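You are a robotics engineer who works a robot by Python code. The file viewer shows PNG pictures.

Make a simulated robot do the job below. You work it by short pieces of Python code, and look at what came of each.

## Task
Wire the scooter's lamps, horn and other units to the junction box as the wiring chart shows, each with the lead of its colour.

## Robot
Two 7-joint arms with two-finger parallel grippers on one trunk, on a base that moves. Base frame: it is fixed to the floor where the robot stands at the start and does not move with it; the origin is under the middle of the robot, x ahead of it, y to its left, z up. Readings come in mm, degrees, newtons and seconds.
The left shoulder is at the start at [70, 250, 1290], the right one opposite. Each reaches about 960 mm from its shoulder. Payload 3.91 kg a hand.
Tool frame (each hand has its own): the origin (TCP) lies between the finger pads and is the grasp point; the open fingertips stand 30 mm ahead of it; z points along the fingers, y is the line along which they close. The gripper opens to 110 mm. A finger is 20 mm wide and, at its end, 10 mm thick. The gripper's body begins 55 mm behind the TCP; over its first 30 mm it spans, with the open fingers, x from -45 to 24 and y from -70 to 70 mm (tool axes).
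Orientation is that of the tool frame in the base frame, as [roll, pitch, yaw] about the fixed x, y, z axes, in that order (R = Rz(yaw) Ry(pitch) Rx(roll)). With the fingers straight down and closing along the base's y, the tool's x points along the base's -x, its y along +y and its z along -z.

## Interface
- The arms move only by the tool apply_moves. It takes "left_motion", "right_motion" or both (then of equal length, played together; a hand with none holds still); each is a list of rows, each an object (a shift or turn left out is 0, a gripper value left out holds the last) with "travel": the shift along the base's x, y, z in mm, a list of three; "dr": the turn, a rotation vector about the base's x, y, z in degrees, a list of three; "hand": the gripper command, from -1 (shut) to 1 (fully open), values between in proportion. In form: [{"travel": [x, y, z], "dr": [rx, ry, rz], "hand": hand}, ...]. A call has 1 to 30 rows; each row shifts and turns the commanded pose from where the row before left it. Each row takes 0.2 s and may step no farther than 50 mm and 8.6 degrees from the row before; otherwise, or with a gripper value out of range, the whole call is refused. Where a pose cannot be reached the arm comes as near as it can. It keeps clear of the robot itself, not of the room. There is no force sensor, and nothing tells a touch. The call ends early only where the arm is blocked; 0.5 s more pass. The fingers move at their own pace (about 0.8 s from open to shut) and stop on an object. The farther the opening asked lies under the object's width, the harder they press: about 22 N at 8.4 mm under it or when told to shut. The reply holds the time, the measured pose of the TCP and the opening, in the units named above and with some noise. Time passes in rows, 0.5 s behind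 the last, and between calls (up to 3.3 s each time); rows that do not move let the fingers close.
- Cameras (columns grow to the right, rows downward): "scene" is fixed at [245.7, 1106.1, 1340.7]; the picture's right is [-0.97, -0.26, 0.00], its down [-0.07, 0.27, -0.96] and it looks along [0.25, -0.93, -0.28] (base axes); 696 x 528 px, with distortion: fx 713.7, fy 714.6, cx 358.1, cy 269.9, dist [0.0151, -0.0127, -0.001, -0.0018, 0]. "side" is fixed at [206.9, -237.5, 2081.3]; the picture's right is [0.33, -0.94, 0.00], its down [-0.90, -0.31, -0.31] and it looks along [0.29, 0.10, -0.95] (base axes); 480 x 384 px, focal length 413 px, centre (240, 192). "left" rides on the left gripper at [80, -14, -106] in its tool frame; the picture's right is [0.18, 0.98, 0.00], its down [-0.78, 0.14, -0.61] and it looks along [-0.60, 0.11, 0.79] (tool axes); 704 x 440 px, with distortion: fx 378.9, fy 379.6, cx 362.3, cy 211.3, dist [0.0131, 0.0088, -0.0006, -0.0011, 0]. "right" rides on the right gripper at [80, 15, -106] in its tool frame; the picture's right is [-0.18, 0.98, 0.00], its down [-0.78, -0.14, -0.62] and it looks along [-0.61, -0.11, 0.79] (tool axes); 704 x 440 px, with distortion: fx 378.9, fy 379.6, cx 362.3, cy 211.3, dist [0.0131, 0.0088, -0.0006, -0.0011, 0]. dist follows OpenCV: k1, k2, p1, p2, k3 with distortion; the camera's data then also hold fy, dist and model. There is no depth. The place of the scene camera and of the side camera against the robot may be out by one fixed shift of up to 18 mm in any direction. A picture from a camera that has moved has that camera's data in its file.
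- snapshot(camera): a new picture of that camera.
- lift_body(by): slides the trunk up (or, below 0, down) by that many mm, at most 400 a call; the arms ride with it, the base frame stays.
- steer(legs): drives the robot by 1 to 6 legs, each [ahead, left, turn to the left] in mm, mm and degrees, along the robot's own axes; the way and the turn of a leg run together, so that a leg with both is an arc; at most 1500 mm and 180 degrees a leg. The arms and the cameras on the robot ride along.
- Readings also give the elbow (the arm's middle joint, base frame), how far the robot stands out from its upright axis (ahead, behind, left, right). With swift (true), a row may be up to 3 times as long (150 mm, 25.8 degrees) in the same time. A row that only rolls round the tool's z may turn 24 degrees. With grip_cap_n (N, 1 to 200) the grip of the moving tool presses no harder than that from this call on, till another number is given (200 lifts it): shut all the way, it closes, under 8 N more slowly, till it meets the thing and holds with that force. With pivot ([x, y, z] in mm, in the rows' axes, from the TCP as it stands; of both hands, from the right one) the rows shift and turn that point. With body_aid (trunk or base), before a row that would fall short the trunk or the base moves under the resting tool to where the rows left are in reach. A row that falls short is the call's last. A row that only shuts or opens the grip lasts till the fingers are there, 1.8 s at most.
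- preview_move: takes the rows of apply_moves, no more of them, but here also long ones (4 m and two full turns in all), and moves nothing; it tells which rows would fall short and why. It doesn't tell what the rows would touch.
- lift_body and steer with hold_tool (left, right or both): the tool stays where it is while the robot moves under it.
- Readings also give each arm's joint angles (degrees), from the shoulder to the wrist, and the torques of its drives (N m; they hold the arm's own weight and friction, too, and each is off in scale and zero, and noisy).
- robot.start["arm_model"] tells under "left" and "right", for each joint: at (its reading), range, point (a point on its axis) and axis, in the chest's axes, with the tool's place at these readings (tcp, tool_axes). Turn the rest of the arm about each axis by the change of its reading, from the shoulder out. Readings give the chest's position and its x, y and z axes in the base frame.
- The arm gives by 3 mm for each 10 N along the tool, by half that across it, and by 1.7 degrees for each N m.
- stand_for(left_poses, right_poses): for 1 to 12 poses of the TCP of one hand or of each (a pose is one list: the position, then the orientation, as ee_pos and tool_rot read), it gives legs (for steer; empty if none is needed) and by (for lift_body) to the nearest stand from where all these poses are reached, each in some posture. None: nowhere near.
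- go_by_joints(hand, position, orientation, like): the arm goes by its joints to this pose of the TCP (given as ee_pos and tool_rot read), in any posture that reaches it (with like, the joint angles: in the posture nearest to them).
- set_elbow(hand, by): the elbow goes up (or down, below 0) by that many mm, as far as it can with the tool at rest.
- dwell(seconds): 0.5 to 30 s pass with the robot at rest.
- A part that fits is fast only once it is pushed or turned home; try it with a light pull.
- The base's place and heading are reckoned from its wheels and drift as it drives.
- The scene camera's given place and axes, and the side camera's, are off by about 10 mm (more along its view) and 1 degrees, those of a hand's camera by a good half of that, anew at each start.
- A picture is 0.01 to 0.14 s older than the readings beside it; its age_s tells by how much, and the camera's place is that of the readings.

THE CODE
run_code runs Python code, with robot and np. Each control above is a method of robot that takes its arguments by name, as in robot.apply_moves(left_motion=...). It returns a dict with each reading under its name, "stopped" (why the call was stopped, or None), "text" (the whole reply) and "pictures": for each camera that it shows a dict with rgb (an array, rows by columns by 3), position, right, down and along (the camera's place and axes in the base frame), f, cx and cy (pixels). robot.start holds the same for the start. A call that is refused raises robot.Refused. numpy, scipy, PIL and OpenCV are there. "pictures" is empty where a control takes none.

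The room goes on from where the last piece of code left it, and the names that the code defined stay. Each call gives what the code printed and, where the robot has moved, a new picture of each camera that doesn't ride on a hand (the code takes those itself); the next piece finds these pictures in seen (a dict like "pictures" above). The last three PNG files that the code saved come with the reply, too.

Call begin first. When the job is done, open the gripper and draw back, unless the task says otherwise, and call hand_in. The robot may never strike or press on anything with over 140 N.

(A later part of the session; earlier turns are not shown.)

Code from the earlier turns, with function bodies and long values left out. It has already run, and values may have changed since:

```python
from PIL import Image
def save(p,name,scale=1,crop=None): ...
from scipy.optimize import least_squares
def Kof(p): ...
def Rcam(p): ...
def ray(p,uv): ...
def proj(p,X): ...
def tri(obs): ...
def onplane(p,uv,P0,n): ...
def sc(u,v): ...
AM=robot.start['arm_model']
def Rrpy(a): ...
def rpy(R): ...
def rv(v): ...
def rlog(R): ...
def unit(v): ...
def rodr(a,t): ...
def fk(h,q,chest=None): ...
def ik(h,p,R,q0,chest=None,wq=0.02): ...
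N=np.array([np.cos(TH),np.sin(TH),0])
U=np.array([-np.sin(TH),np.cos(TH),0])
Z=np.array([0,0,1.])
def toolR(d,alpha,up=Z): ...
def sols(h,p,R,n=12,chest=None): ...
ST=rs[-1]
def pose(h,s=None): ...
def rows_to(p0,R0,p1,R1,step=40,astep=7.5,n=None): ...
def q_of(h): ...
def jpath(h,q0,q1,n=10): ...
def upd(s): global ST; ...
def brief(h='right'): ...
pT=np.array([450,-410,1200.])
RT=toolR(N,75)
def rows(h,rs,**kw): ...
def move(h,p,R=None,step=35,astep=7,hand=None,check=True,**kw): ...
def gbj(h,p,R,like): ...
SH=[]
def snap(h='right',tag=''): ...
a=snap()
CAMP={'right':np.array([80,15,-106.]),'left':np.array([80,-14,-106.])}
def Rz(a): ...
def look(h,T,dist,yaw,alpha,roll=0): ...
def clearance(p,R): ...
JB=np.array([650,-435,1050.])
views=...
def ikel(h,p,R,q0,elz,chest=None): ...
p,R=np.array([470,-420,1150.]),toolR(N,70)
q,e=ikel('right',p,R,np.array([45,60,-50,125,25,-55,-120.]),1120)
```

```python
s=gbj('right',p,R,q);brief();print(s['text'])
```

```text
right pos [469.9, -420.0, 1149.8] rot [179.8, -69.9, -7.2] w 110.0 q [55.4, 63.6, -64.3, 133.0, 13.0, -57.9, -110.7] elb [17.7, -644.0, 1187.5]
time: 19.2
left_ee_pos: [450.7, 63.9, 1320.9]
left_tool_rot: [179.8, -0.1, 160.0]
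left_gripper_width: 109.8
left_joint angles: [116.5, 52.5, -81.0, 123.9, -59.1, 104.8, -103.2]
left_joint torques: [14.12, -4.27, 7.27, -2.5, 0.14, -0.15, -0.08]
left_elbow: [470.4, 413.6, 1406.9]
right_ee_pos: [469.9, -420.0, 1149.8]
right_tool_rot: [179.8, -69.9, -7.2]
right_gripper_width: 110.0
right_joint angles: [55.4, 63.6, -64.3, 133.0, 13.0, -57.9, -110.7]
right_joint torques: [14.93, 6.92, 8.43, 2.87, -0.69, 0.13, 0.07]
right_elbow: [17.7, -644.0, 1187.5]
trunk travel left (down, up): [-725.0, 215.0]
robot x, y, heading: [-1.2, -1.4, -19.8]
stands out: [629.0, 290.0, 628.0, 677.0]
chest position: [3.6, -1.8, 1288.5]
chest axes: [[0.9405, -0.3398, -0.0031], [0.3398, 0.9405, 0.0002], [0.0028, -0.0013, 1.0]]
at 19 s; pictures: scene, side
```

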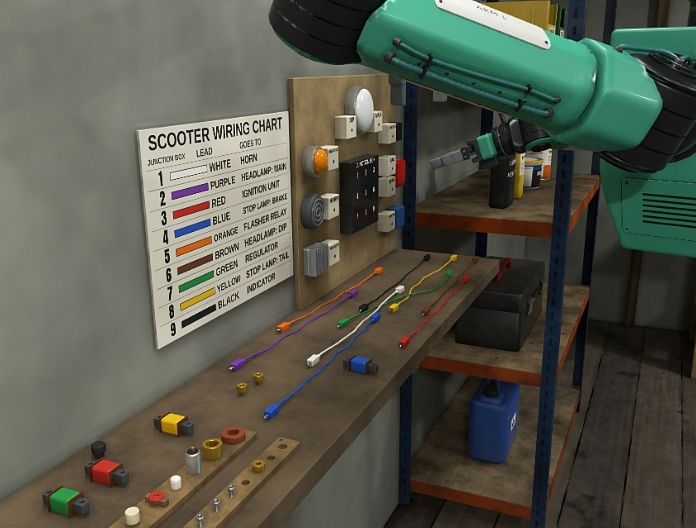

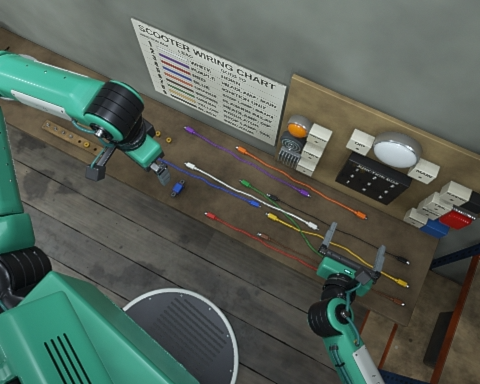

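```python
s=upd(robot.set_elbow(hand='right',by=-100));brief()
def montage(ps,name,cols=2,scale=1,crop=(0,0,704,300)):
    ims=[Image.fromarray(np.asarray(p['rgb'] if isinstance(p,dict) else p).astype(np.uint8)) for p in ps]
    if crop: ims=[i.crop(crop) for i in ims]
    ims=[i.resize((int(i.width*scale),int(i.height*scale)),Image.LANCZOS) for i in ims]
    w=max(i.width for i in ims);h=max(i.height for i in ims);M=Image.new('RGB',(w*cols,h*((len(ims)+cols-1)//cols)))
    for k,i in enumerate(ims): M.paste(i,((k%cols)*w,(k//cols)*h))
    M.save(name)
CAL=[snap()]
views=[(JB,300,0,85,0),(JB,240,0,100,0),(JB,240,0,65,0),(JB,260,20,80,0),(JB,260,-25,80,0),(JB,260,0,85,25),(JB,260,0,85,-25)]
for v in views:
    p,R=look('right',*v)
    try:
        move('right',p,R);upd(robot.dwell(seconds=0.5));brief();CAL.append(snap())
    except RuntimeError as e: print(e)
montage(CAL,'m.png')
```

```text
right pos [470.0, -420.1, 1149.8] rot [179.7, -69.9, -7.1] w 110.0 q [33.6, 54.4, -37.7, 132.9, 16.6, -61.8, -128.1] elb [14.4, -607.8, 1094.3]
right pos [491.2, -422.4, 1111.1] rot [-178.5, -85.0, -9.3] w 110.0 q [20.1, 48.2, -34.6, 126.7, -11.0, -44.2, -119.5] elb [-13.1, -571.9, 1040.0]
right pos [536.8, -424.3, 1052.3] rot [0.1, -80.0, 172.6] w 110.0 q [9.0, 27.0, -22.1, 109.7, -42.8, -17.0, -111.4] elb [-7.3, -449.9, 934.6]
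move err [ 1.4  0.3 -1.6] 0.2
right pos [560.4, -427.0, 1114.7] rot [-179.8, -65.0, -7.5] w 110.0 q [44.3, 46.3, -47.6, 116.6, 19.6, -59.1, -131.5] elb [83.3, -592.3, 1096.2]
right pos [531.4, -467.5, 1102.3] rot [179.8, -80.0, 12.4] w 110.0 q [38.0, 60.7, -49.3, 111.7, 26.7, -15.3, -139.9] elb [-5.7, -626.7, 1134.2]
right pos [544.9, -373.4, 1102.4] rot [-179.0, -80.0, -33.2] w 110.0 q [24.5, 18.8, -37.0, 118.3, -31.5, -74.2, -128.3] elb [102.9, -431.0, 950.8]
right pos [526.6, -413.5, 1095.1] rot [-113.3, -67.0, -86.3] w 110.0 q [17.1, 27.3, -26.1, 121.8, -13.4, -54.7, -116.3] elb [36.1, -465.2, 950.9]
right pos [524.6, -437.2, 1090.5] rot [103.8, -67.8, 80.5] w 110.0 q [27.3, 53.3, -41.8, 117.1, -5.8, -26.2, -138.7] elb [-5.5, -595.5, 1078.5]
at 34 s; pictures: scene, side, m.png
```

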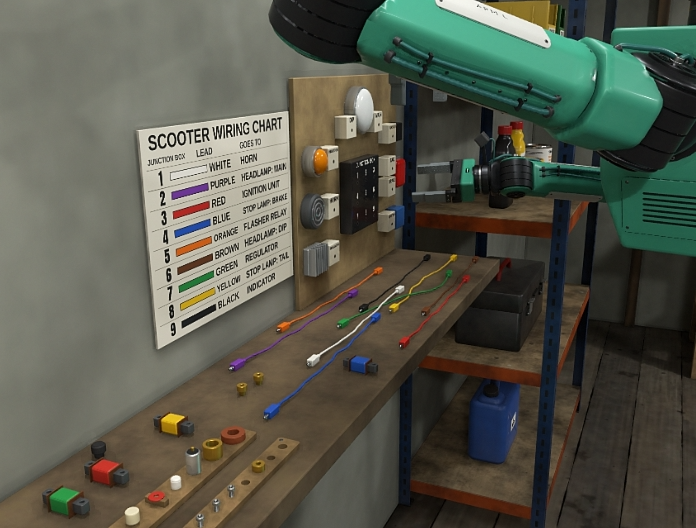

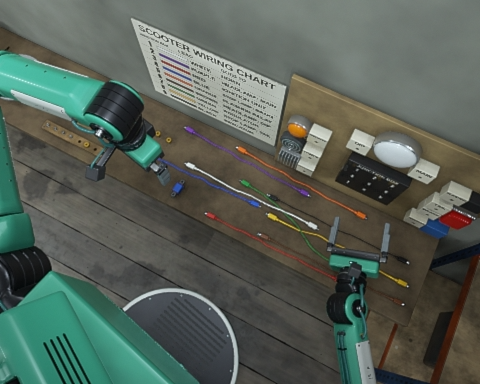

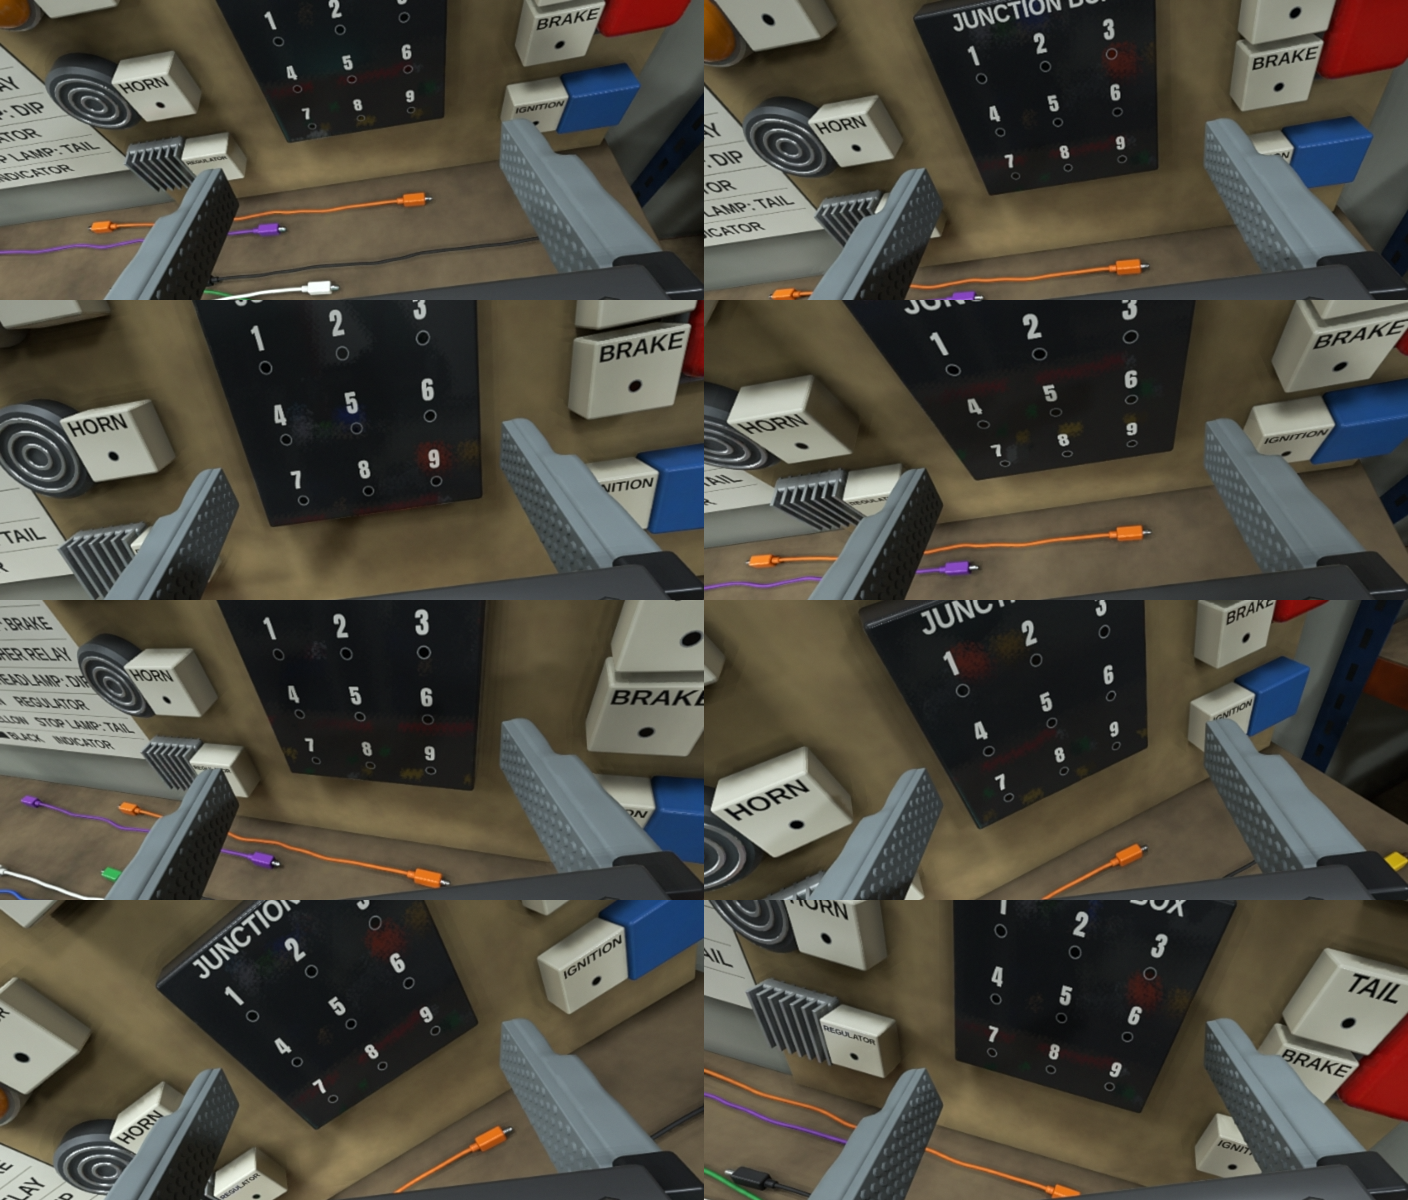

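```python
def B(u,z,n=0): # board point: u left of JB centre, height z, n into the wall
    return JB+u*U+n*N+np.array([0,0,z-1050])
views=[(B(110,1100),280,5,90,0),(B(90,1200),280,0,90,0),(B(0,1200),300,0,85,0),(B(-90,1190),280,-5,90,0),(B(-120,1100),260,-8,85,0),(B(-120,1000),260,-8,75,0),(B(120,1000),260,5,75,0)]
C2=[]
for v in views:
    p,R=look('right',*v)
    try:
        move('right',p,R);upd(robot.dwell(seconds=0.5));brief();C2.append(snap())
    except RuntimeError as e: print(e)
montage(C2,'m.png')
```

```text
right pos [517.4, -327.7, 1138.7] rot [127.2, -90.0, 50.5] w 110.0 q [22.2, 32.8, -37.2, 127.0, -14.2, -46.0, -130.6] elb [47.1, -504.9, 980.8]
move err [0.7 5.  0.7] 0.42
right pos [516.1, -328.5, 1238.7] rot [156.3, -89.8, 16.5] w 110.0 q [35.3, 30.2, -36.4, 132.2, -5.9, -64.6, -135.0] elb [117.5, -509.7, 1014.6]
move err [ 0.1 -1.9 -1.5] 0.45
right pos [490.3, -424.3, 1259.3] rot [-179.6, -85.2, -8.4] w 110.0 q [35.1, 44.8, -25.7, 132.8, 13.3, -61.4, -136.0] elb [58.4, -579.0, 1062.6]
move err [-1.6 -2.3  1.3] 0.0
right pos [491.7, -501.6, 1229.6] rot [100.0, -89.9, 67.6] w 110.0 q [25.0, 49.0, -18.8, 126.3, 7.0, -46.7, -133.0] elb [1.1, -583.3, 1057.1]
move err [ 2.2 -0.4 -3. ] 0.36
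right pos [514.1, -526.1, 1138.1] rot [179.8, -85.2, -15.6] w 110.0 q [19.6, 45.2, -20.5, 118.5, 0.2, -42.2, -132.0] elb [-7.0, -562.1, 1026.5]
move err [-2.4  0.1  1.6] 0.32
right pos [518.1, -528.2, 1063.9] rot [179.2, -75.1, -14.5] w 110.0 q [18.6, 45.8, -24.7, 114.0, 5.0, -43.1, -134.3] elb [-12.9, -559.1, 1024.2]
move err [2.1 0.4 0.4] 0.4
right pos [551.2, -316.1, 1062.5] rot [-179.8, -74.6, -2.7] w 110.0 q [24.2, 28.4, -39.5, 119.1, -3.1, -53.1, -139.2] elb [72.7, -480.8, 970.9]
at 46 s; pictures: scene, side, m.png
```

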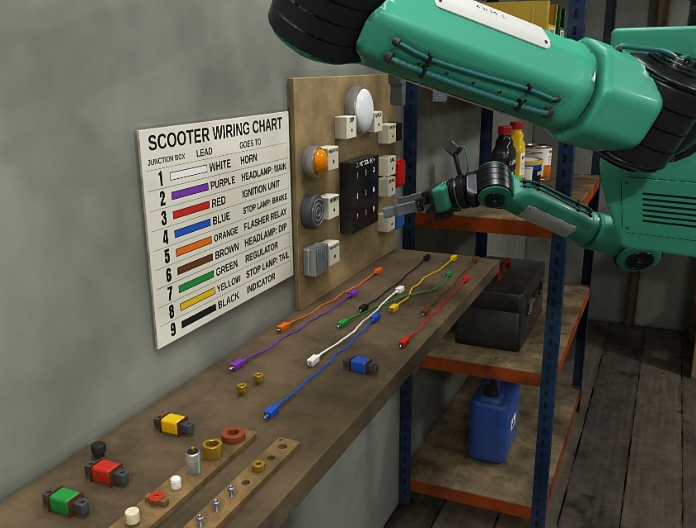

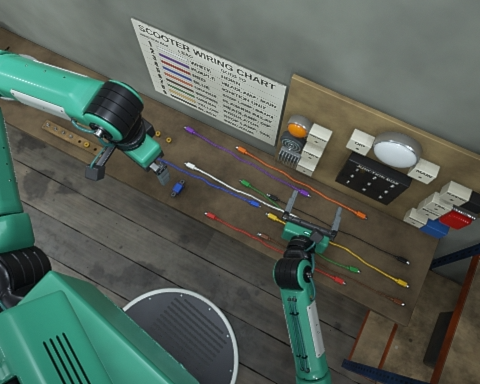

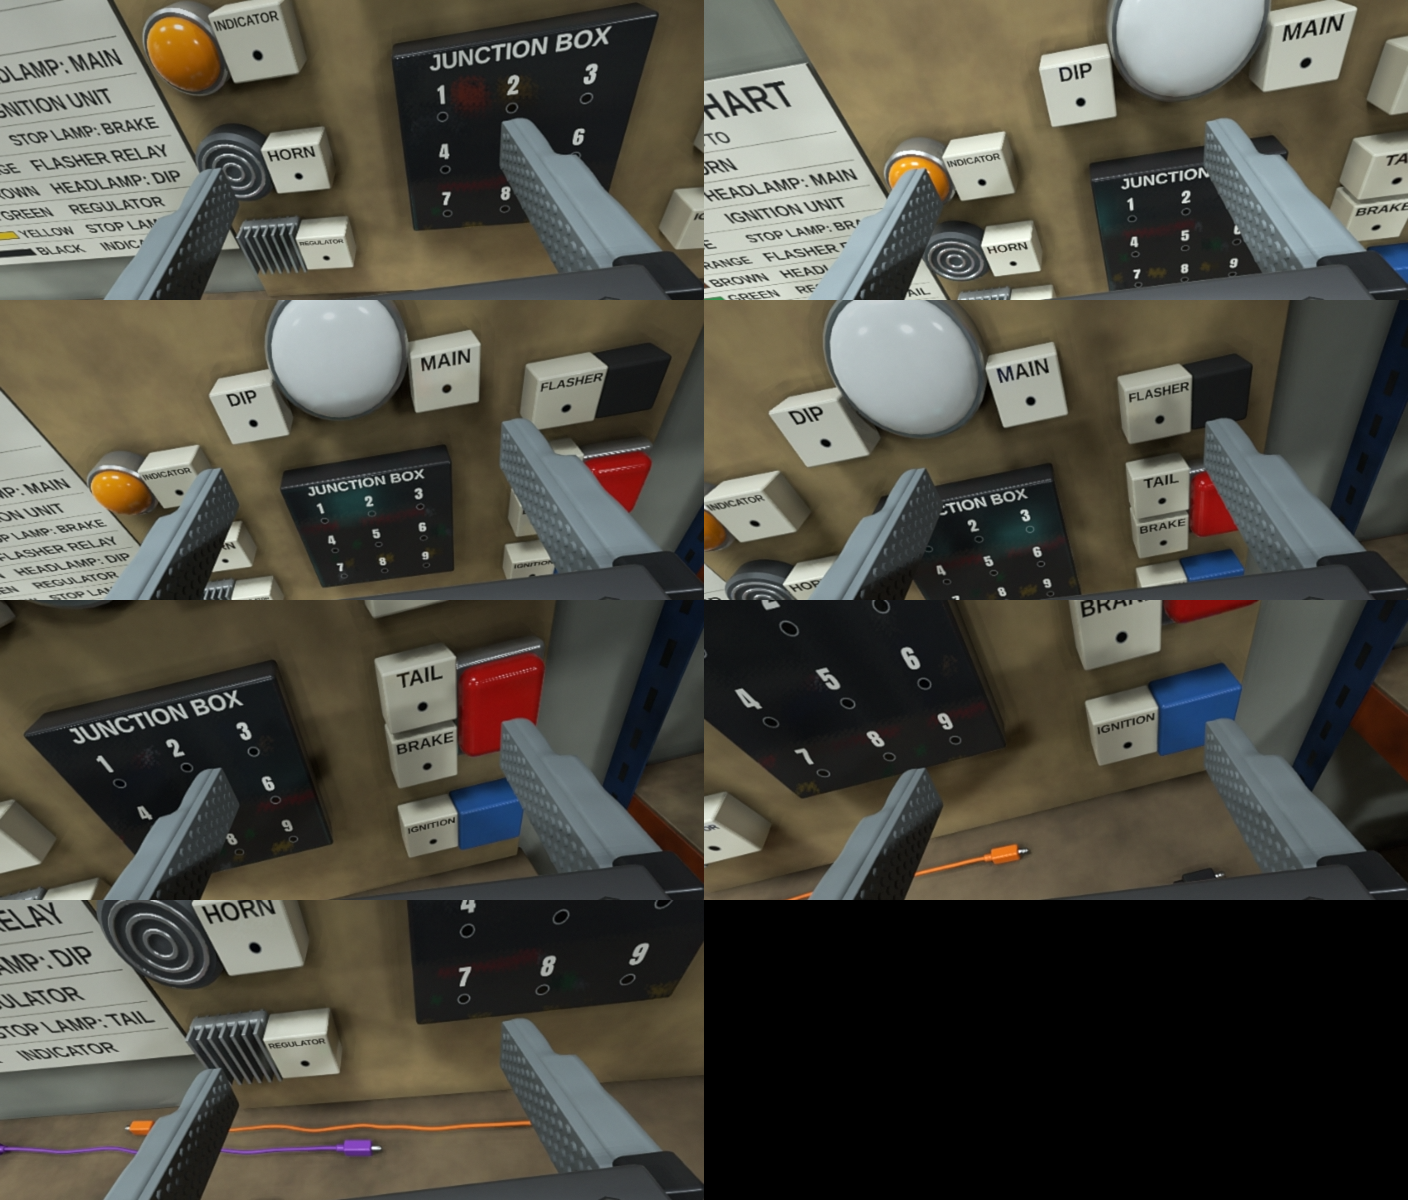

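```python
m1={0:{'1':(279,41),'2':(340,29),'3':(404,17),'4':(297,88),'5':(351,79),'6':(408,69),'7':(312,126),'8':(360,118),'9':(411,110),'horn':(160,104),'brake':(559,45)},
1:{'1':(981,78),'2':(1045,66),'3':(1111,53),'4':(1000,132),'5':(1057,122),'6':(1117,112),'7':(1015,175),'8':(1068,167),'9':(1122,159),'horn':(855,148),'brake':(1278,86),'tail':(1295,13),'ind':(768,19)},
2:{'1':(265,367),'2':(342,353),'3':(423,337),'4':(286,439),'5':(356,427),'6':(430,415),'7':(303,500),'8':(368,490),'9':(436,480),'horn':(113,456),'brake':(635,385)},
3:{'1':(953,370),'2':(1039,353),'3':(1130,336),'4':(983,424),'5':(1056,412),'6':(1131,399),'7':(1005,463),'8':(1067,453),'9':(1132,443),'horn':(802,446),'brake':(1339,367)},
4:{'1':(278,653),'2':(346,653),'3':(423,654),'4':(299,714),'5':(360,716),'6':(427,719),'7':(316,761),'8':(370,765),'9':(431,770),'horn':(166,700),'brake':(646,732),'tail':(691,638)},
5:{'1':(963,691),'2':(1036,659),'3':(1104,631),'4':(988,751),'5':(1052,722),'6':(1111,695),'7':(1008,797),'8':(1064,770),'9':(1116,746),'horn':(797,824),'brake':(1246,637)},
6:{'1':(252,1016),'2':(311,971),'3':(375,922),'4':(297,1061),'5':(351,1023),'6':(408,982),'7':(333,1098),'8':(382,1065),'9':(435,1030),'ind':(22,1057),'ign':(596,981)},
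7:{'1':(1000,930),'2':(1075,952),'3':(1150,973),'4':(995,999),'5':(1061,1017),'7':(992,1052),'8':(1051,1069),'9':(1110,1086),'horn':(826,938),'reg':(854,1056),'tail':(1348,1022)}}
m2={0:{'1':(442,117),'2':(512,107),'3':(587,98),'4':(445,170),'7':(447,213),'8':(505,209),'ind':(257,55),'horn':(299,175),'reg':(326,258)},
1:{'dip':(1080,102),'main':(1305,62),'ind':(981,182),'horn':(1013,263),'1':(1131,218),'2':(1186,212),'4':(1134,255),'5':(1185,249)},
2:{'dip':(253,423),'main':(447,388),'flash':(566,408),'ind':(179,492),'1':(324,520),'2':(371,514),'3':(420,507),'5':(378,544),'6':(423,538)},
3:{'dip':(825,442),'main':(1030,400),'flash':(1159,419),'tail':(1162,501),'brake':(1163,542),'ind':(757,524),'2':(978,539),'3':(1030,529)},
4:{'1':(119,783),'2':(186,767),'3':(253,751),'6':(275,800),'9':(293,839),'tail':(423,706),'brake':(427,766),'ign':(432,841)},
5:{'2':(789,628),'4':(770,721),'5':(847,703),'6':(924,683),'7':(823,773),'8':(889,757),'9':(955,740),'brake':(1121,636),'ign':(1127,745)},
6:{'4':(467,930),'5':(560,916),'7':(464,999),'8':(542,989),'9':(628,979),'horn':(255,947),'reg':(305,1063)}}
def gray(p): return np.asarray(p['rgb']).astype(float).mean(2)
def holefit(p,uv,X,jb,nrm=None):
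    # fit projected ring/disc template on the board plane around uv
    g=gray(p);nrm=N if nrm is None else nrm
    J=np.array([proj(p,X+U)[0]-proj(p,X)[0],proj(p,X+Z)[0]-proj(p,X)[0]]).T
    Ji=np.linalg.inv(J);r=int(np.ceil(np.abs(J).sum(1).max()*5.5))+2
    u0,v0=int(round(uv[0])),int(round(uv[1]))
    if u0-r<0 or v0-r<0 or u0+r>=g.shape[1] or v0+r>=g.shape[0]: return None
    vv,uu=np.mgrid[v0-r:v0+r+1,u0-r:u0+r+1];I=g[vv,uu];pts=np.c_[uu.ravel(),vv.ravel()].astype(float)
    d0=np.linalg.norm((pts-uv)@Ji.T,axis=1);m=d0<5.6;pts=pts[m];I=I.ravel()[m]
    def f(x,full=False):
        dm=(pts-x[:2])@Ji.T;d=np.linalg.norm(dm,axis=1)+1e-6
        gr=np.linalg.norm((dm/d[:,None])@Ji,axis=1)
        s1=1/(1+np.exp(np.clip((d-x[2])/gr/x[4],-30,30)));s2=1/(1+np.exp(np.clip((d-x[3])/gr/x[4],-30,30)))
        A=np.c_[s1,s2,np.ones_like(d)];c=np.linalg.lstsq(A,I,rcond=None)[0]
        if full: return c,np.std(A@c-I)
        return np.r_[A@c-I,20*(x[2]-2.8),20*(x[3]-3.7),20*(x[4]-0.45)]
    best=None
    for du,dv in[(0,0),(1,0),(-1,0),(0,1),(0,-1)]:
        s=least_squares(f,[uv[0]+du,uv[1]+dv,2.8,3.7,0.45])
        if best is None or s.cost<best.cost: best=s
    return best.x,f(best.x,True)
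raw=[]
for L_,mm in((CAL,m1),(C2,m2)):
    for i,d in mm.items():
        for k,(u,v) in d.items(): raw.append((L_[i],k,np.array([u-704*(i%2),v-300*(i//2)],float)))
names=sorted(set(k for _,k,_ in raw))
H0={k:tri([(p,uv) for p,kk,uv in raw if kk==k])[0] for k in names}
OBS=[];rr=[]
for p,k,uv in raw:
    f=holefit(p,uv,H0[k],k.isdigit())
    if f is None: continue
    OBS.append((p,k,f[0][:2]));rr.append(np.r_[f[0][:2]-uv,f[0][2:],f[1][0],f[1][1],k.isdigit()])
rr=np.array(rr);print(np.median(rr[rr[:,-1]==1],0),np.median(rr[rr[:,-1]==0],0),np.abs(rr[:,:2]).max(0))
for k in names: print(k,*tri([(p,uv) for p,kk,uv in OBS if kk==k]))
save(CAL[2],'a.png',6,(240,20,460,220))
```

```text
code13:30: RuntimeWarning: divide by zero encountered in divide
  s1=1/(1+np.exp(np.clip((d-x[2])/gr/x[4],-30,30)));s2=1/(1+np.exp(np.clip((d-x[3])/gr/x[4],-30,30)))
[ -0.09   0.08   3.05   3.99   0.41 -98.48  85.04  21.99   3.61   1.  ] [ -0.11   0.08   2.87   3.73   0.36 -78.07 -68.37 155.56   3.3    0.  ] [2.65 2.07]
1 [ 673.69 -383.9  1093.46] [0.81 1.   0.93 1.   0.68 1.61 1.14 1.36 0.99 0.34 0.48 0.52]
2 [ 666.78 -431.55 1093.63] [0.78 1.17 0.87 0.86 0.99 1.54 0.91 1.26 1.08 0.48 0.77 0.75 0.65 1.17]
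3 [ 660.37 -479.4  1093.66] [0.55 0.98 0.89 0.74 0.95 1.58 0.93 1.31 1.11 0.46 0.89 0.65]
4 [ 672.94 -384.06 1047.92] [1.12 1.01 0.53 0.85 0.95 1.72 0.98 1.4  0.75 0.8  1.29 1.4 ]
5 [ 666.98 -431.69 1047.71] [0.91 0.97 0.59 0.82 0.88 1.67 0.93 1.44 0.64 0.58 1.37 1.71]
6 [ 661.21 -479.53 1047.35] [0.65 1.   0.87 0.94 0.75 1.37 0.88 0.62 0.57 1.38]
7 [ 672.87 -384.21 1002.13] [1.25 0.99 0.38 0.69 0.95 1.69 0.9  1.37 0.58 1.28 1.13]
8 [ 666.46 -431.79 1002.14] [1.27 0.91 0.42 0.51 0.96 1.67 0.97 1.38 0.67 1.31 1.3 ]
9 [ 660.56 -479.43 1001.81] [0.88 0.89 0.54 0.58 0.9  1.6  0.87 1.43 0.7  1.34 1.62]
brake [ 644.31 -600.73 1044.65] [0.77 0.93 0.9  0.54 1.   1.44 0.86 0.77 1.03]
dip [ 676.73 -354.67 1210.75] [0.25 0.72 0.71]
flash [ 642.53 -599.84 1176.48] [0.64 0.64]
horn [ 689.82 -262.86 1055.55] [1.26 0.88 0.64 1.1  0.68 1.73 1.64 0.46 0.55 1.  ]
ign [ 646.2  -601.42  953.39] [0.28 0.94 0.99]
ind [ 688.77 -262.85 1155.97] [1.01 0.95 0.36 0.58 0.64 0.65]
main [ 655.78 -507.75 1210.99] [0.26 0.66 0.71]
reg [ 687.23 -264.06  957.77] [1.03 0.17 1.  ]
tail [ 643.57 -600.3  1096.84] [1.11 1.16 0.56 0.87]
at 46 s; pictures: a.png
```

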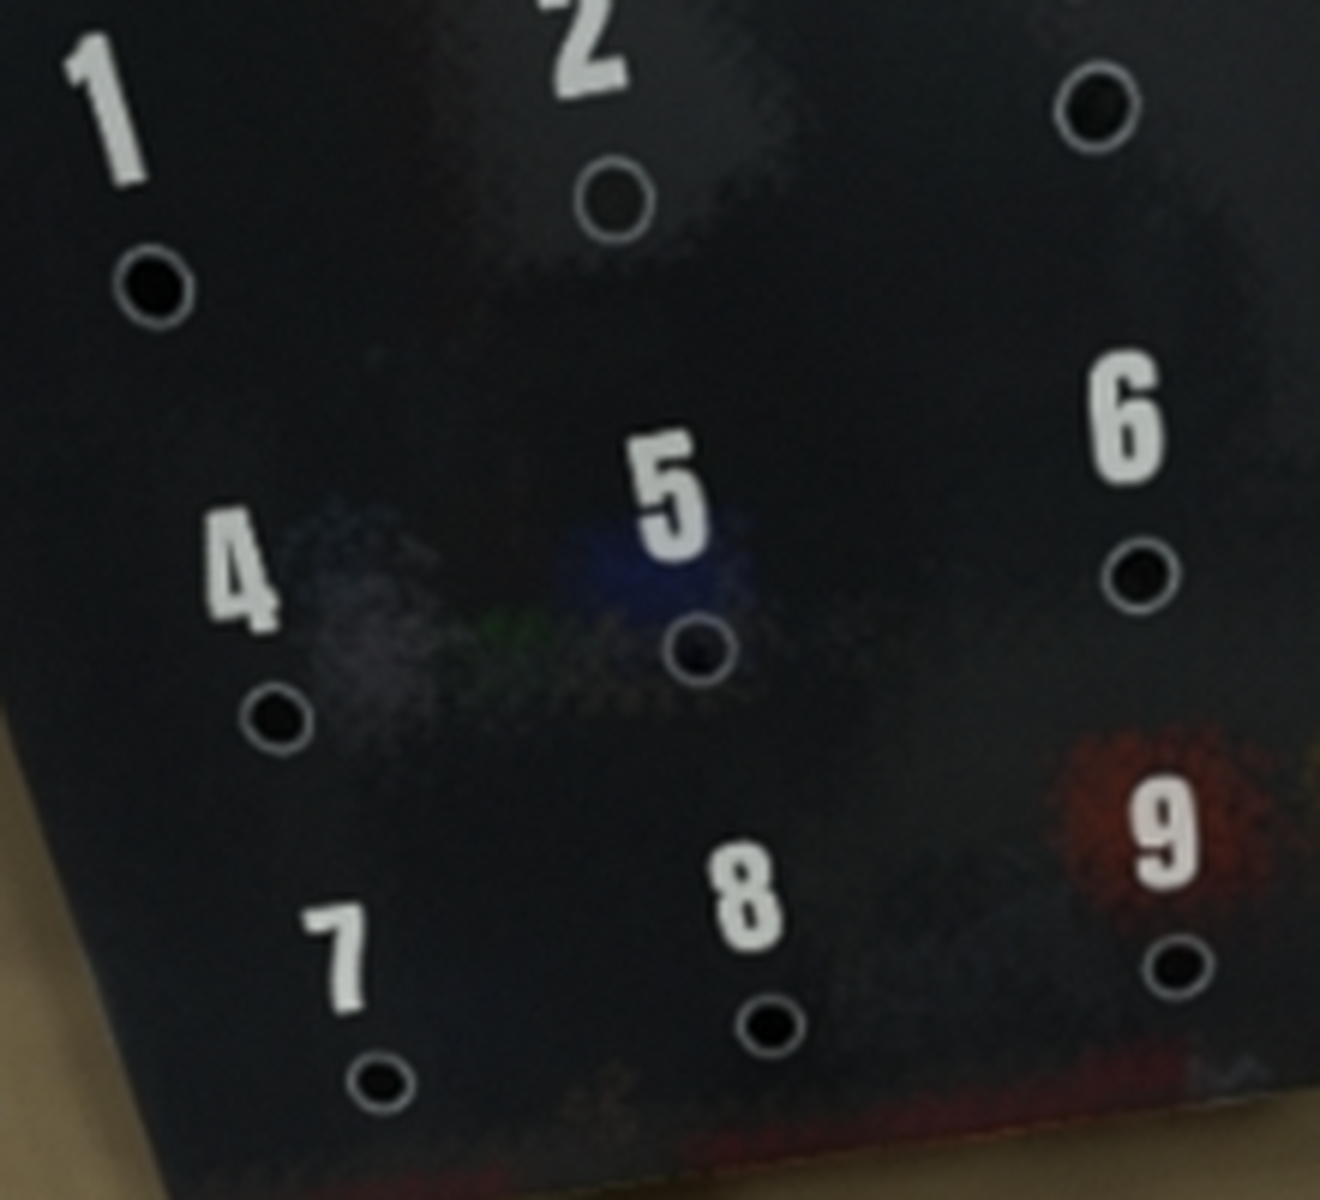

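```python
for p in SH[:4]:
    print(p['tR'].T@(p['position']-p['tp']),(p['tR'].T@Rcam(p)).T.ravel()*100)
def orth(R):
    u,_,v=np.linalg.svd(R);return u@v
NOM={'right':(np.mean([p['tR'].T@(p['position']-p['tp']) for p in SH],0),orth(np.mean([p['tR'].T@Rcam(p) for p in SH],0)))}
def withpose(p,pos,Rc):
    q=dict(p);q['position']=pos;q['right'],q['down'],q['along']=Rc.T;return q
def fastproj(p,pos,Rc,X):
    Xc=(np.atleast_2d(X)-pos)@Rc;x=Xc[:,0]/Xc[:,2];y=Xc[:,1]/Xc[:,2];k1,k2,p1,p2,k3=p['dist'];r2=x*x+y*y
    c=1+k1*r2+k2*r2*r2
    return np.c_[p['f']*(x*c+2*p1*x*y+p2*(r2+2*x*x))+p['cx'],p['fy']*(y*c+p1*(r2+2*y*y)+2*p2*x*y)+p['cy']]
ids=sorted(set(p['id'] for p,_,_ in OBS))
def BA(sp=0.3,sr=0.06):
    nv=len(ids);byv={i:[(names.index(k),uv) for p,k,uv in OBS if p['id']==i] for i in ids}
    def f(x,split=False):
        c=NOM['right'][0]+x[:3];Rc=NOM['right'][1]@rv(x[3:6]);X=x[6:6+3*len(names)].reshape(-1,3);dv=x[6+3*len(names):].reshape(-1,6);res=[]
        for j,i in enumerate(ids):
            p=SH[i];R=rv(dv[j,3:])@p['tR'];t=p['tp']+dv[j,:3]
            ii=[a for a,_ in byv[i]];uv=np.array([b for _,b in byv[i]])
            res.append((fastproj(p,t+R@c,R@Rc,X[ii])-uv).ravel())
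        if split: return res,dv,X
        return np.r_[np.concatenate(res)/0.15,dv[:,:3].ravel()/sp,dv[:,3:].ravel()/sr,x[:3]/6,x[3:6]/1]
    x0=np.r_[np.zeros(6),np.array([H0[k] for k in names]).ravel(),np.zeros(6*nv)]
    s=least_squares(f,x0,loss='soft_l1',f_scale=2)
    cov=np.linalg.inv(s.jac.T@s.jac)
    return s.x,f(s.x,True),np.sqrt(np.diag(cov))
x,(res,dv,X),sd=BA()
print(x[:6],sd[:6]);print([round(float(np.std(r)),2) for r in res]);print(dv)
for k,v in zip(names,X): print(k,v,(v-X[4])@N,(v-X[4])@U)
```

```text
[  80.51   15.08 -104.75] [-17.88  98.39  -0.01 -77.68 -14.12 -61.38 -60.38 -10.97  78.95]
[  79.85   15.36 -103.26] [-17.93  98.38   0.   -77.44 -14.1  -61.68 -60.69 -11.07  78.72]
[  80.78   16.83 -105.23] [-17.93  98.38  -0.05 -77.53 -14.15 -61.54 -60.56 -10.99  78.82]
[  81.15   15.15 -103.19] [-17.86  98.39   0.26 -77.63 -13.94 -61.49 -60.47 -11.18  78.85]
[-1.35  1.41  2.19 -0.43  0.01  0.21] [0.57 0.47 0.54 0.07 0.06 0.07]
[0.05, 0.04, 0.05, 0.05, 0.03, 0.05, 0.04, 0.05, 0.05, 0.05, 0.07, 0.03, 0.05, 0.03, 0.04]
[[-0.02  0.02 -0.42  0.01  0.07  0.02]
 [-0.76 -0.89  0.13 -0.   -0.   -0.02]
 [ 0.63  0.22  0.21  0.02 -0.02  0.08]
 [-0.2  -0.59  0.2  -0.06 -0.03 -0.06]
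 [-0.09 -0.35 -0.21 -0.    0.01 -0.03]
 [-0.31  0.41 -0.07  0.02  0.02 -0.13]
 [ 0.27 -0.16  0.02 -0.04 -0.01  0.02]
 [-0.87  0.79 -0.08  0.17 -0.02  0.  ]
 [ 0.5   0.98 -0.27 -0.03  0.03  0.09]
 [ 0.17 -0.85 -0.11 -0.01  0.01 -0.09]
 [-0.56 -0.52  0.02 -0.01  0.02 -0.09]
 [ 0.63 -0.42  0.2  -0.01 -0.05 -0.11]
 [-0.17  0.91  0.95 -0.01 -0.    0.12]
 [ 0.11  0.6   0.25  0.   -0.03  0.13]
 [ 0.4   0.14 -0.61  0.    0.02  0.08]]
1 [ 672.93 -385.66 1090.92] 0.12954331069851924 47.82926011858507
2 [ 666.41 -433.16 1090.83] -0.1270958081632927 -0.11746276322793886
3 [ 659.93 -480.68 1090.71] -0.3492012655664083 -48.073507018133604
4 [ 673.03 -385.54 1044.97] 0.21590706978021623 47.96199489667168
5 [ 666.56 -433.06 1044.84] 0.0 0.0
6 [ 660.07 -480.61 1044.75] -0.22412617996477124 -47.98426875197077
7 [ 673.05 -385.4   998.99] 0.2232948301500588 48.09736967843302
8 [ 666.52 -432.94  998.9 ] -0.04999796819916105 0.11712022921400041
9 [ 660.06 -480.5   998.75] -0.24960368074470232 -47.879119007828145
brake [ 643.7  -601.51 1041.37] -0.6726638415880458 -169.9932218150201
dip [ 676.81 -357.19 1207.88] 0.2655003269023776 76.56048486439816
flash [ 644.59 -602.14 1171.84] 0.292889324249124 -170.4983109250791
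horn [ 689.53 -264.73 1053.15] 0.8034552649025365 169.89417404933045
ign [ 643.25 -601.19  952.66] -1.1634674192746617 -169.72860849934742
ind [ 689.46 -265.05 1153.08] 0.7786979966402704 169.55981382843353
main [ 655.82 -509.51 1207.67] -0.6619360212456399 -77.19699678773786
reg [ 689.77 -264.31  952.97] 0.986155690557426 170.3368362787158
tail [ 643.47 -601.48 1093.49] -0.8998434656533837 -169.9950946692312
at 46 s; pictures: none, as the robot has not moved
```

```python
for p in SH:
    p['tp_r'],p['tR_r']=p['tp'],p['tR']
    R=orth(Rcam(p))@NOM['right'][1].T;p['tR']=R;p['tp']=p['position']-R@NOM['right'][0]
print(NOM['right'][0]);print(np.array([np.r_[p['tp_r']-p['tp'],rlog(p['tR_r']@p['tR'].T)] for p in SH]))
x,(res,dv,X),sd=BA()
print(x[:6],sd[:6]);print([round(float(np.std(r)),2) for r in res]);print(dv)
for k,v in zip(names,X): print(k,v,(v-X[4])@N,(v-X[4])@U)
```

```text
[  80.47   14.93 -104.93]
[[-0.39  0.23 -0.16 -0.    0.12  0.05]
 [-1.11  0.48  1.26 -0.07 -0.09  0.01]
 [ 0.53  1.85 -0.33 -0.05 -0.    0.05]
 [-1.62  0.18 -1.1   0.01  0.06 -0.12]
 [ 0.51  0.87  0.49  0.16 -0.02  0.12]
 [-0.49  1.3  -0.29  0.03 -0.08  0.05]
 [ 0.44 -1.72  1.34  0.    0.05  0.08]
 [-0.17 -1.68  0.51 -0.    0.07 -0.08]
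 [ 0.4  -0.73  0.56 -0.11  0.06  0.01]
 [-0.17 -1.13  0.12  0.13 -0.12 -0.  ]
 [ 0.06 -0.26  0.08  0.04  0.03  0.04]
 [ 1.19  0.28 -0.4   0.03  0.03  0.15]
 [-0.3  -0.12 -0.34 -0.06 -0.01  0.1 ]
 [-0.45 -0.58 -2.06  0.02 -0.04 -0.12]
 [ 0.74 -0.3  -0.04 -0.11 -0.03 -0.22]
 [ 0.19  0.66 -0.31  0.05  0.04 -0.15]]
[-0.21  0.42  2.21 -0.3   0.01  0.06] [0.63 0.5  0.69 0.07 0.06 0.07]
[0.06, 0.03, 0.04, 0.04, 0.04, 0.04, 0.04, 0.04, 0.04, 0.04, 0.06, 0.04, 0.04, 0.04, 0.04]
[[-1.21  0.23  0.76 -0.06  0.01  0.05]
 [-0.15  0.61 -0.23 -0.04  0.02  0.08]
 [-0.32  0.08 -0.98  0.03  0.05  0.02]
 [ 0.04  0.32  0.94  0.06 -0.05  0.03]
 [-0.05  0.6  -0.33 -0.02  0.01  0.04]
 [-0.23 -0.8   1.05  0.01 -0.03 -0.1 ]
 [ 0.11 -1.23  0.11 -0.02 -0.   -0.02]
 [-0.12 -0.55  0.75  0.01 -0.03 -0.03]
 [ 0.5   0.19 -0.25  0.04 -0.02  0.02]
 [-0.05 -0.59 -0.14 -0.    0.04 -0.09]
 [-0.01  0.13 -0.24  0.01  0.01  0.  ]
 [ 0.38 -0.41  0.14 -0.04 -0.04 -0.02]
 [-0.32  0.24 -0.63  0.03  0.05  0.03]
 [ 1.04 -0.11  0.44 -0.06 -0.06 -0.02]
 [ 0.38  0.4  -1.15  0.05  0.03  0.01]]
1 [ 673.71 -384.61 1092.36] 0.03228004756407383 47.99451069892852
2 [ 667.25 -432.18 1092.38] -0.1656818487583301 -0.008082369789533576
3 [ 660.78 -479.74 1092.39] -0.3678730123220886 -48.005387982863944
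4 [ 673.8  -384.62 1046.44] 0.11984533654859358 47.99372095430784
5 [ 667.41 -432.19 1046.4 ] 0.0 0.0
6 [ 661.01 -479.77 1046.4 ] -0.13770206901148585 -48.01239346669083
7 [ 673.89 -384.6  1000.46] 0.21362356793874412 48.03069481019831
8 [ 667.46 -432.17 1000.46] 0.04493426532573244 0.02939456158139576
9 [ 661.11 -479.76 1000.37] -0.03851366058219343 -47.98364604739235
brake [ 644.74 -600.69 1043.35] -0.490013855451487 -170.01581741551033
dip [ 677.49 -355.78 1209.38] 0.012742522328939384 77.07032660189095
flash [ 644.23 -600.62 1174.52] -1.0057403443808182 -170.01424211131757
horn [ 690.17 -263.66 1054.33] 0.5601683786438881 170.05323714120678
ign [ 644.42 -600.55  954.67] -0.826430790563937 -169.9209987523673
ind [ 690.1  -263.62 1154.33] 0.493824915316899 170.09015654941112
main [ 656.39 -508.36 1209.57] -0.9858486597751108 -76.9612168434564
reg [ 690.65 -263.48  954.04] 1.0159434218375263 170.29716166795976
tail [ 644.46 -600.6  1095.46] -0.7742986844536068 -169.9662942714609
at 46 s; pictures: none, as the robot has not moved
```

```python
def fuse(p):
    h=p['cam'];R=orth(Rcam(p))@NOM[h][1].T;t=p['position']-R@NOM[h][0]
    p['tp']=(t+p['tp_r'])/2;p['tR']=orth(R+p['tR_r'])
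for p in SH: fuse(p)
x,(res,dv,X),sd=BA(0.45,0.05)
print(x[:6],sd[:6]);print(dv.std(0))
EXT={'right':(NOM['right'][0]+x[:3],NOM['right'][1]@rv(x[3:6]))}
LOC={'1':(48,46),'2':(0,46),'3':(-48,46),'4':(48,0),'5':(0,0),'6':(-48,0),'7':(48,-46),'8':(0,-46),'9':(-48,-46),'brake':(-170,-3),'tail':(-170,49),'flash':(-170,128),'ign':(-170,-92),'horn':(170,8),'ind':(170,108),'reg':(170,-92),'dip':(77,163),'main':(-77,163)}
def fr(y):
    n=Rz(y[3])@np.array([1.,0,0]);u=np.cross(Z,n);return np.array([y[:3]+LOC[k][0]*u+LOC[k][1]*Z for k in names])
sf=least_squares(lambda y:(fr(y)-X).ravel(),[667,-432,1046,-7.7]);print(sf.x,np.abs(sf.fun).max())
JB=sf.x[:3].copy();N=Rz(sf.x[3])@np.array([1.,0,0]);U=np.cross(Z,N);HOLE={k:JB+LOC[k][0]*U+LOC[k][1]*Z for k in names}
def B(u,z,n=0): return np.array([JB[0],JB[1],0])+u*U+n*N+z*Z
def bc(P):
    P=np.array(P);d=P-np.array([JB[0],JB[1],0]);return np.stack([d@U,P[...,2],d@N],-1)
def cal(p):
    c,Rc=EXT[p['cam']];p['position']=p['tp']+p['tR']@c;p['right'],p['down'],p['along']=(p['tR']@Rc).T
for p in SH: p['raw']=(p['position'].copy(),Rcam(p).copy());cal(p)
def snap(h='right',tag=''):
    p=dict(robot.snapshot(camera=h)['pictures'][h]);p['cam']=h;p['tag']=tag;p['id']=len(SH);p['raw']=(np.array(p['position']),Rcam(p))
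    if h in('left','right'):
        p['tp_r'],p['tR_r']=pose(h);p['tp'],p['tR']=pose(h);p['w']=ST[h+'_gripper_width'];p['q']=q_of(h)
        if h in NOM: fuse(p)
        if h in EXT: cal(p)
    SH.append(p);return p
C3=[]
move('right',[500,-330,1080],toolR(N,55))
for v in [(B(200,860,-130),330,0,40,0),(B(30,860,-130),330,0,40,0),(B(-110,860,-130),330,0,40,0)]:
    p,R=look('right',*v);print(p,clearance(p,R))
    move('right',p,R);upd(robot.dwell(seconds=0.5));brief();C3.append(snap())
montage(C3,'m.png',cols=1,scale=1.8)
```

```text
[-0.66  0.76  2.15 -0.36  0.04  0.17] [0.7  0.63 0.66 0.07 0.06 0.07]
[0.42 0.44 0.39 0.03 0.02 0.04]
[ 666.95 -432.66 1045.66   -7.79] 0.37648383946043396
move err [-2.1  0.6  0. ] 0.12
[ 486.57 -217.37 1045.24] (np.float64(180.9471555801331), np.float64(155.8277778077137))
move err [-0.1 -2.4 -2.6] 0.25
right pos [486.5, -220.0, 1042.7] rot [-179.7, -40.1, -8.0] w 110.0 q [33.4, 16.0, -47.6, 124.2, 11.4, -101.7, -136.5] elb [160.6, -427.6, 973.3]
[ 463.53 -385.8  1045.24] (np.float64(180.9471555801331), np.float64(155.8277778077137))
move err [ 0.6 -0.4  3.2] 0.2
right pos [464.0, -386.4, 1048.2] rot [-179.8, -40.1, -8.0] w 110.0 q [27.9, 36.0, -30.3, 125.9, 29.0, -89.7, -146.2] elb [59.9, -530.4, 1005.9]
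[ 444.57 -524.51 1045.24] (np.float64(180.94715558013306), np.float64(155.8277778077137))
right pos [444.5, -523.7, 1046.0] rot [179.9, -39.8, -7.7] w 110.0 q [21.5, 49.5, -17.1, 118.3, 44.1, -77.2, -158.4] elb [-13.1, -579.2, 1051.5]
at 54 s; pictures: scene, side, m.png
```

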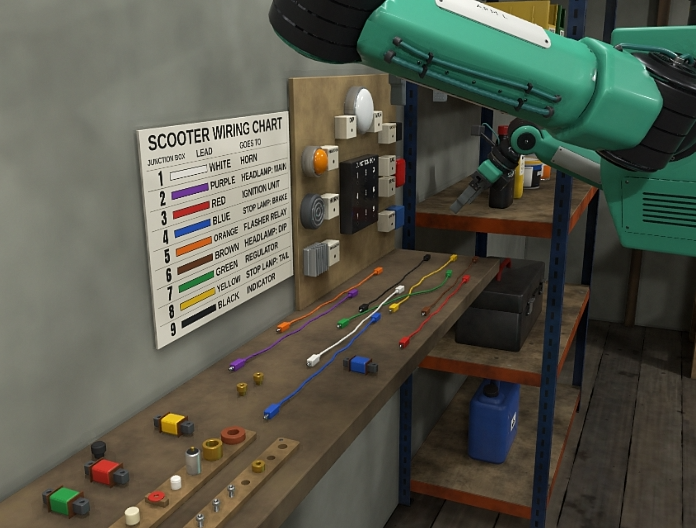

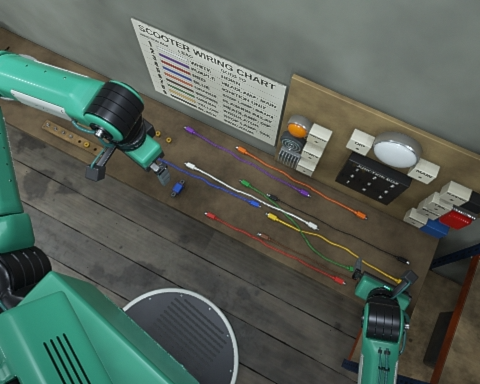

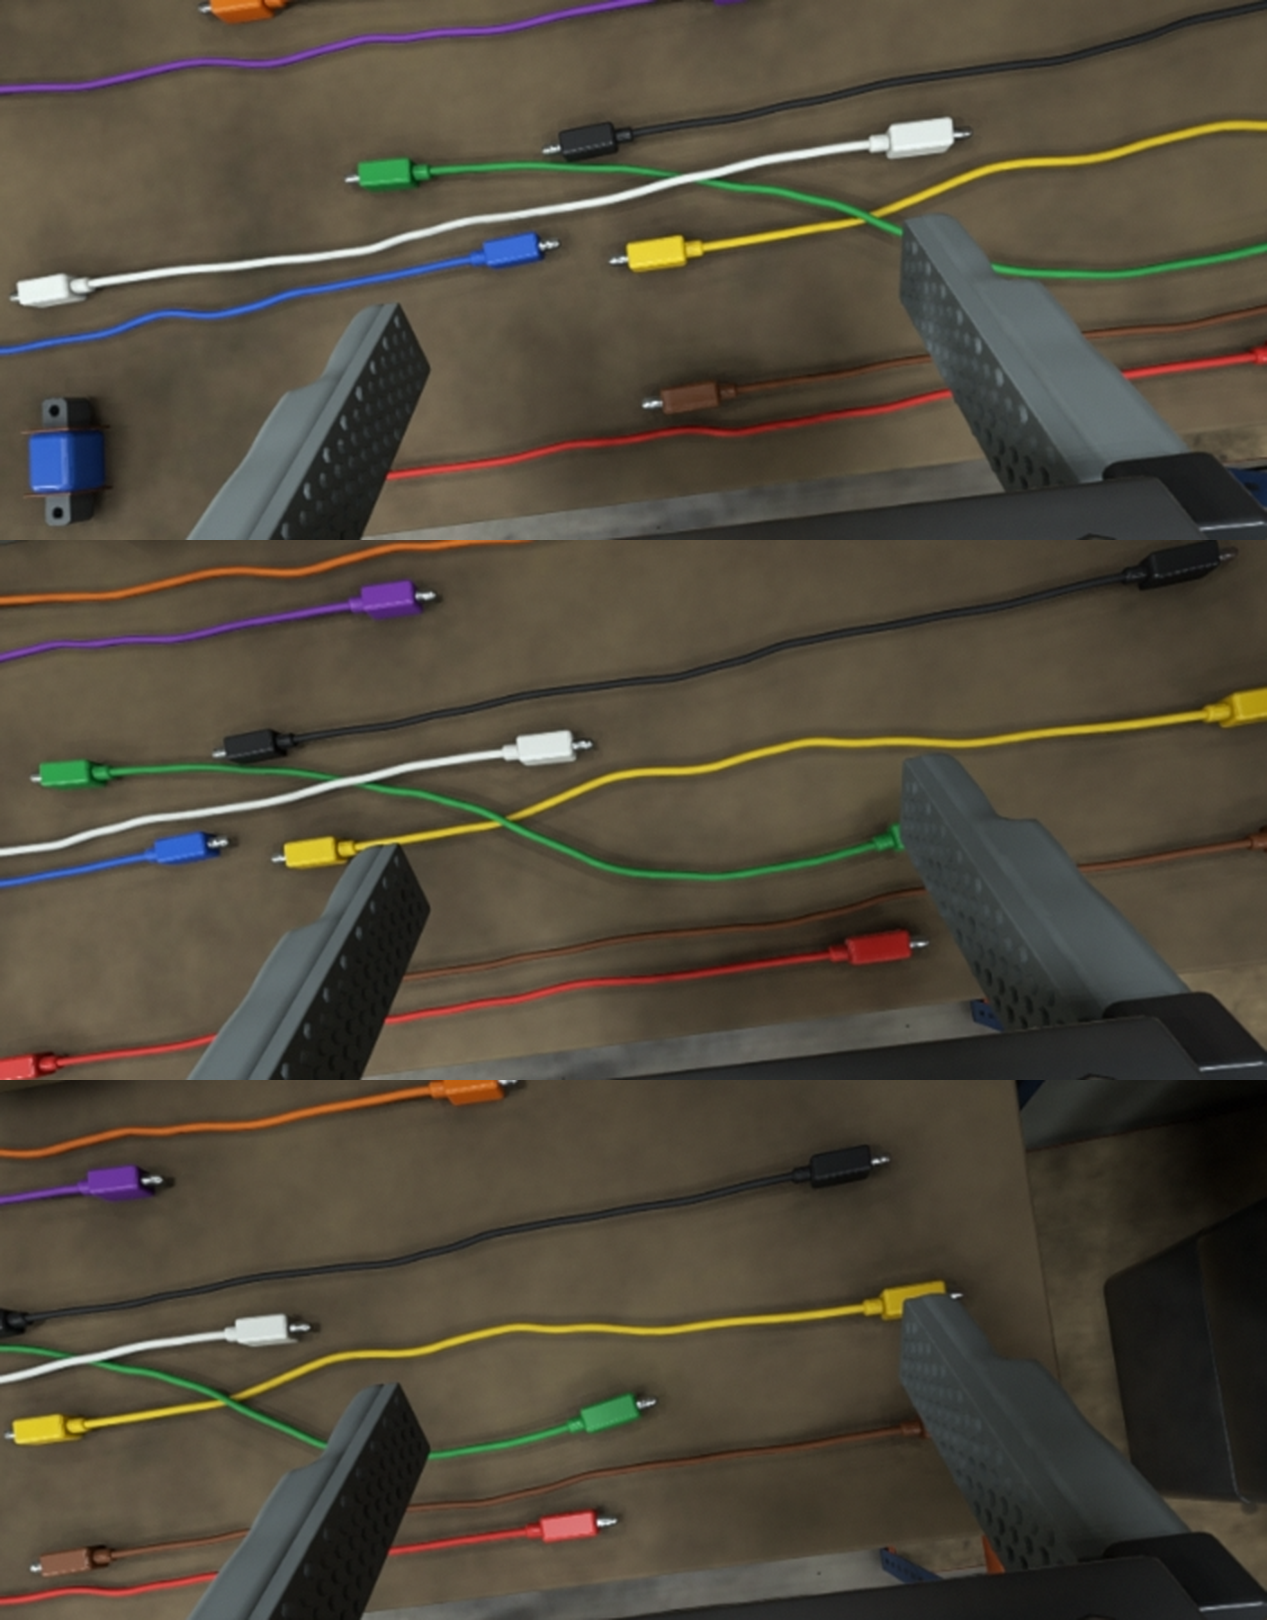

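```python
CMD={h:pose(h) for h in('left','right')}
LOG=[]
def rows(h,rs,**kw):
    out=None
    for i in range(0,len(rs),30):
        out=upd(robot.apply_moves(**{h+'_motion':rs[i:i+30]},**kw))
        p,R=CMD[h]
        for r_ in rs[i:i+30]:
            p=p+np.array(r_.get('travel',[0,0,0]));R=rv(r_.get('dr',[0,0,0]))@R
        CMD[h]=(p,R)
        if out.get('stopped'):
            CMD[h]=pose(h);print(out['text'][:400]);raise RuntimeError('stopped: '+str(out['stopped']))
    return out
def err(h='right'):
    p,R=pose(h);return np.r_[p-CMD[h][0],rlog(R@CMD[h][1].T)]
def move(h,p,R=None,step=35,astep=7,hand=None,check=True,settle=0,**kw):
    p0,R0=CMD[h];R=R0 if R is None else R;p=np.array(p,float)
    rs=rows_to(p0,R0,p,R,step,astep)
    if hand is not None: rs[0]['hand']=hand
    if check and len(rs)>2:
        pv=robot.preview_move(**{h+'_motion':[{'travel':(p-p0).tolist(),'dr':rlog(R@R0.T).tolist()}]})
        if 'every row is in reach' not in pv['text']:
            raise RuntimeError('preview: '+pv['text'])
    s=rows(h,rs+[{'travel':[0,0,0]}]*settle,**kw)
    e=err(h);LOG.append((h,e))
    if np.linalg.norm(e[:3])>3.5 or np.linalg.norm(e[3:])>1: print('move err',e.round(1))
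    return s
def gbj(h,p,R,like):
    s=upd(robot.go_by_joints(hand=h,position=[float(v) for v in p],orientation=[float(v) for v in rpy(R)],like=[float(v) for v in like]))
    CMD[h]=(np.array(p,float),R) if not s.get('stopped') else pose(h);return s
Wp,e=tri([(C3[0],(920/1.8,134/1.8)),(C3[1],(543/1.8,(745-540)/1.8)),(C3[2],(262/1.8,(1328-1080)/1.8))]);print(Wp,e,bc(Wp))
C4=[]
for v in [(Wp,210,0,45,0),(Wp,210,0,65,0),(Wp,210,-40,55,0),(Wp,210,25,55,0)]:
    p,R=look('right',*v);print(p,clearance(p,R))
    if clearance(p,R)[1]<30: p=p+Z*(30-clearance(p,R)[1])
    move('right',p,R,settle=2);brief();print(err());C4.append(snap())
montage(C4,'m.png',cols=2,scale=4,crop=(280,50,440,170))
```

```text
[ 564.83 -342.    870.51] [0.23 0.45 0.29] [  75.98  870.51 -113.47]
[ 512.13 -336.44  935.79] (np.float64(138.1488775218723), np.float64(47.50827191853273))
right pos [512.1, -335.9, 933.7] rot [179.6, -45.2, -7.6] w 110.0 q [19.7, 26.0, -37.0, 113.7, 10.0, -72.8, -147.0] elb [55.1, -459.1, 951.5]
[-0.03  0.54 -2.09 -0.31 -0.16 -0.1 ]
[ 493.17 -333.85  913.74] (np.float64(154.15165056607017), np.float64(31.99810222985093))
right pos [492.4, -331.6, 911.2] rot [-179.5, -65.0, -8.4] w 110.0 q [6.4, 26.4, -34.9, 114.2, -11.9, -47.3, -138.5] elb [-24.6, -436.5, 929.9]
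[-0.77  2.25 -2.54  0.21 -0.03 -0.16]
[ 520.95 -296.07  925.6 ] (np.float64(98.15833856738311), np.float64(40.20432248381678))
right pos [519.9, -294.1, 925.4] rot [180.0, -55.4, -47.7] w 110.0 q [10.5, -3.1, -32.2, 103.8, -43.5, -82.7, -126.2] elb [76.1, -260.2, 900.3]
[-1.05  1.97 -0.2  -0.3  -0.27  0.09]
[ 504.66 -362.35  925.6 ] (np.float64(115.38469125118789), np.float64(40.20432248381678))
right pos [504.0, -360.1, 924.5] rot [179.7, -55.1, 17.2] w 110.0 q [27.5, 46.5, -50.9, 110.3, 33.3, -37.5, -160.1] elb [21.0, -570.9, 1039.9]
[-0.66  2.25 -1.1  -0.13 -0.15 -0.26]
at 63 s; pictures: scene, side, m.png
```

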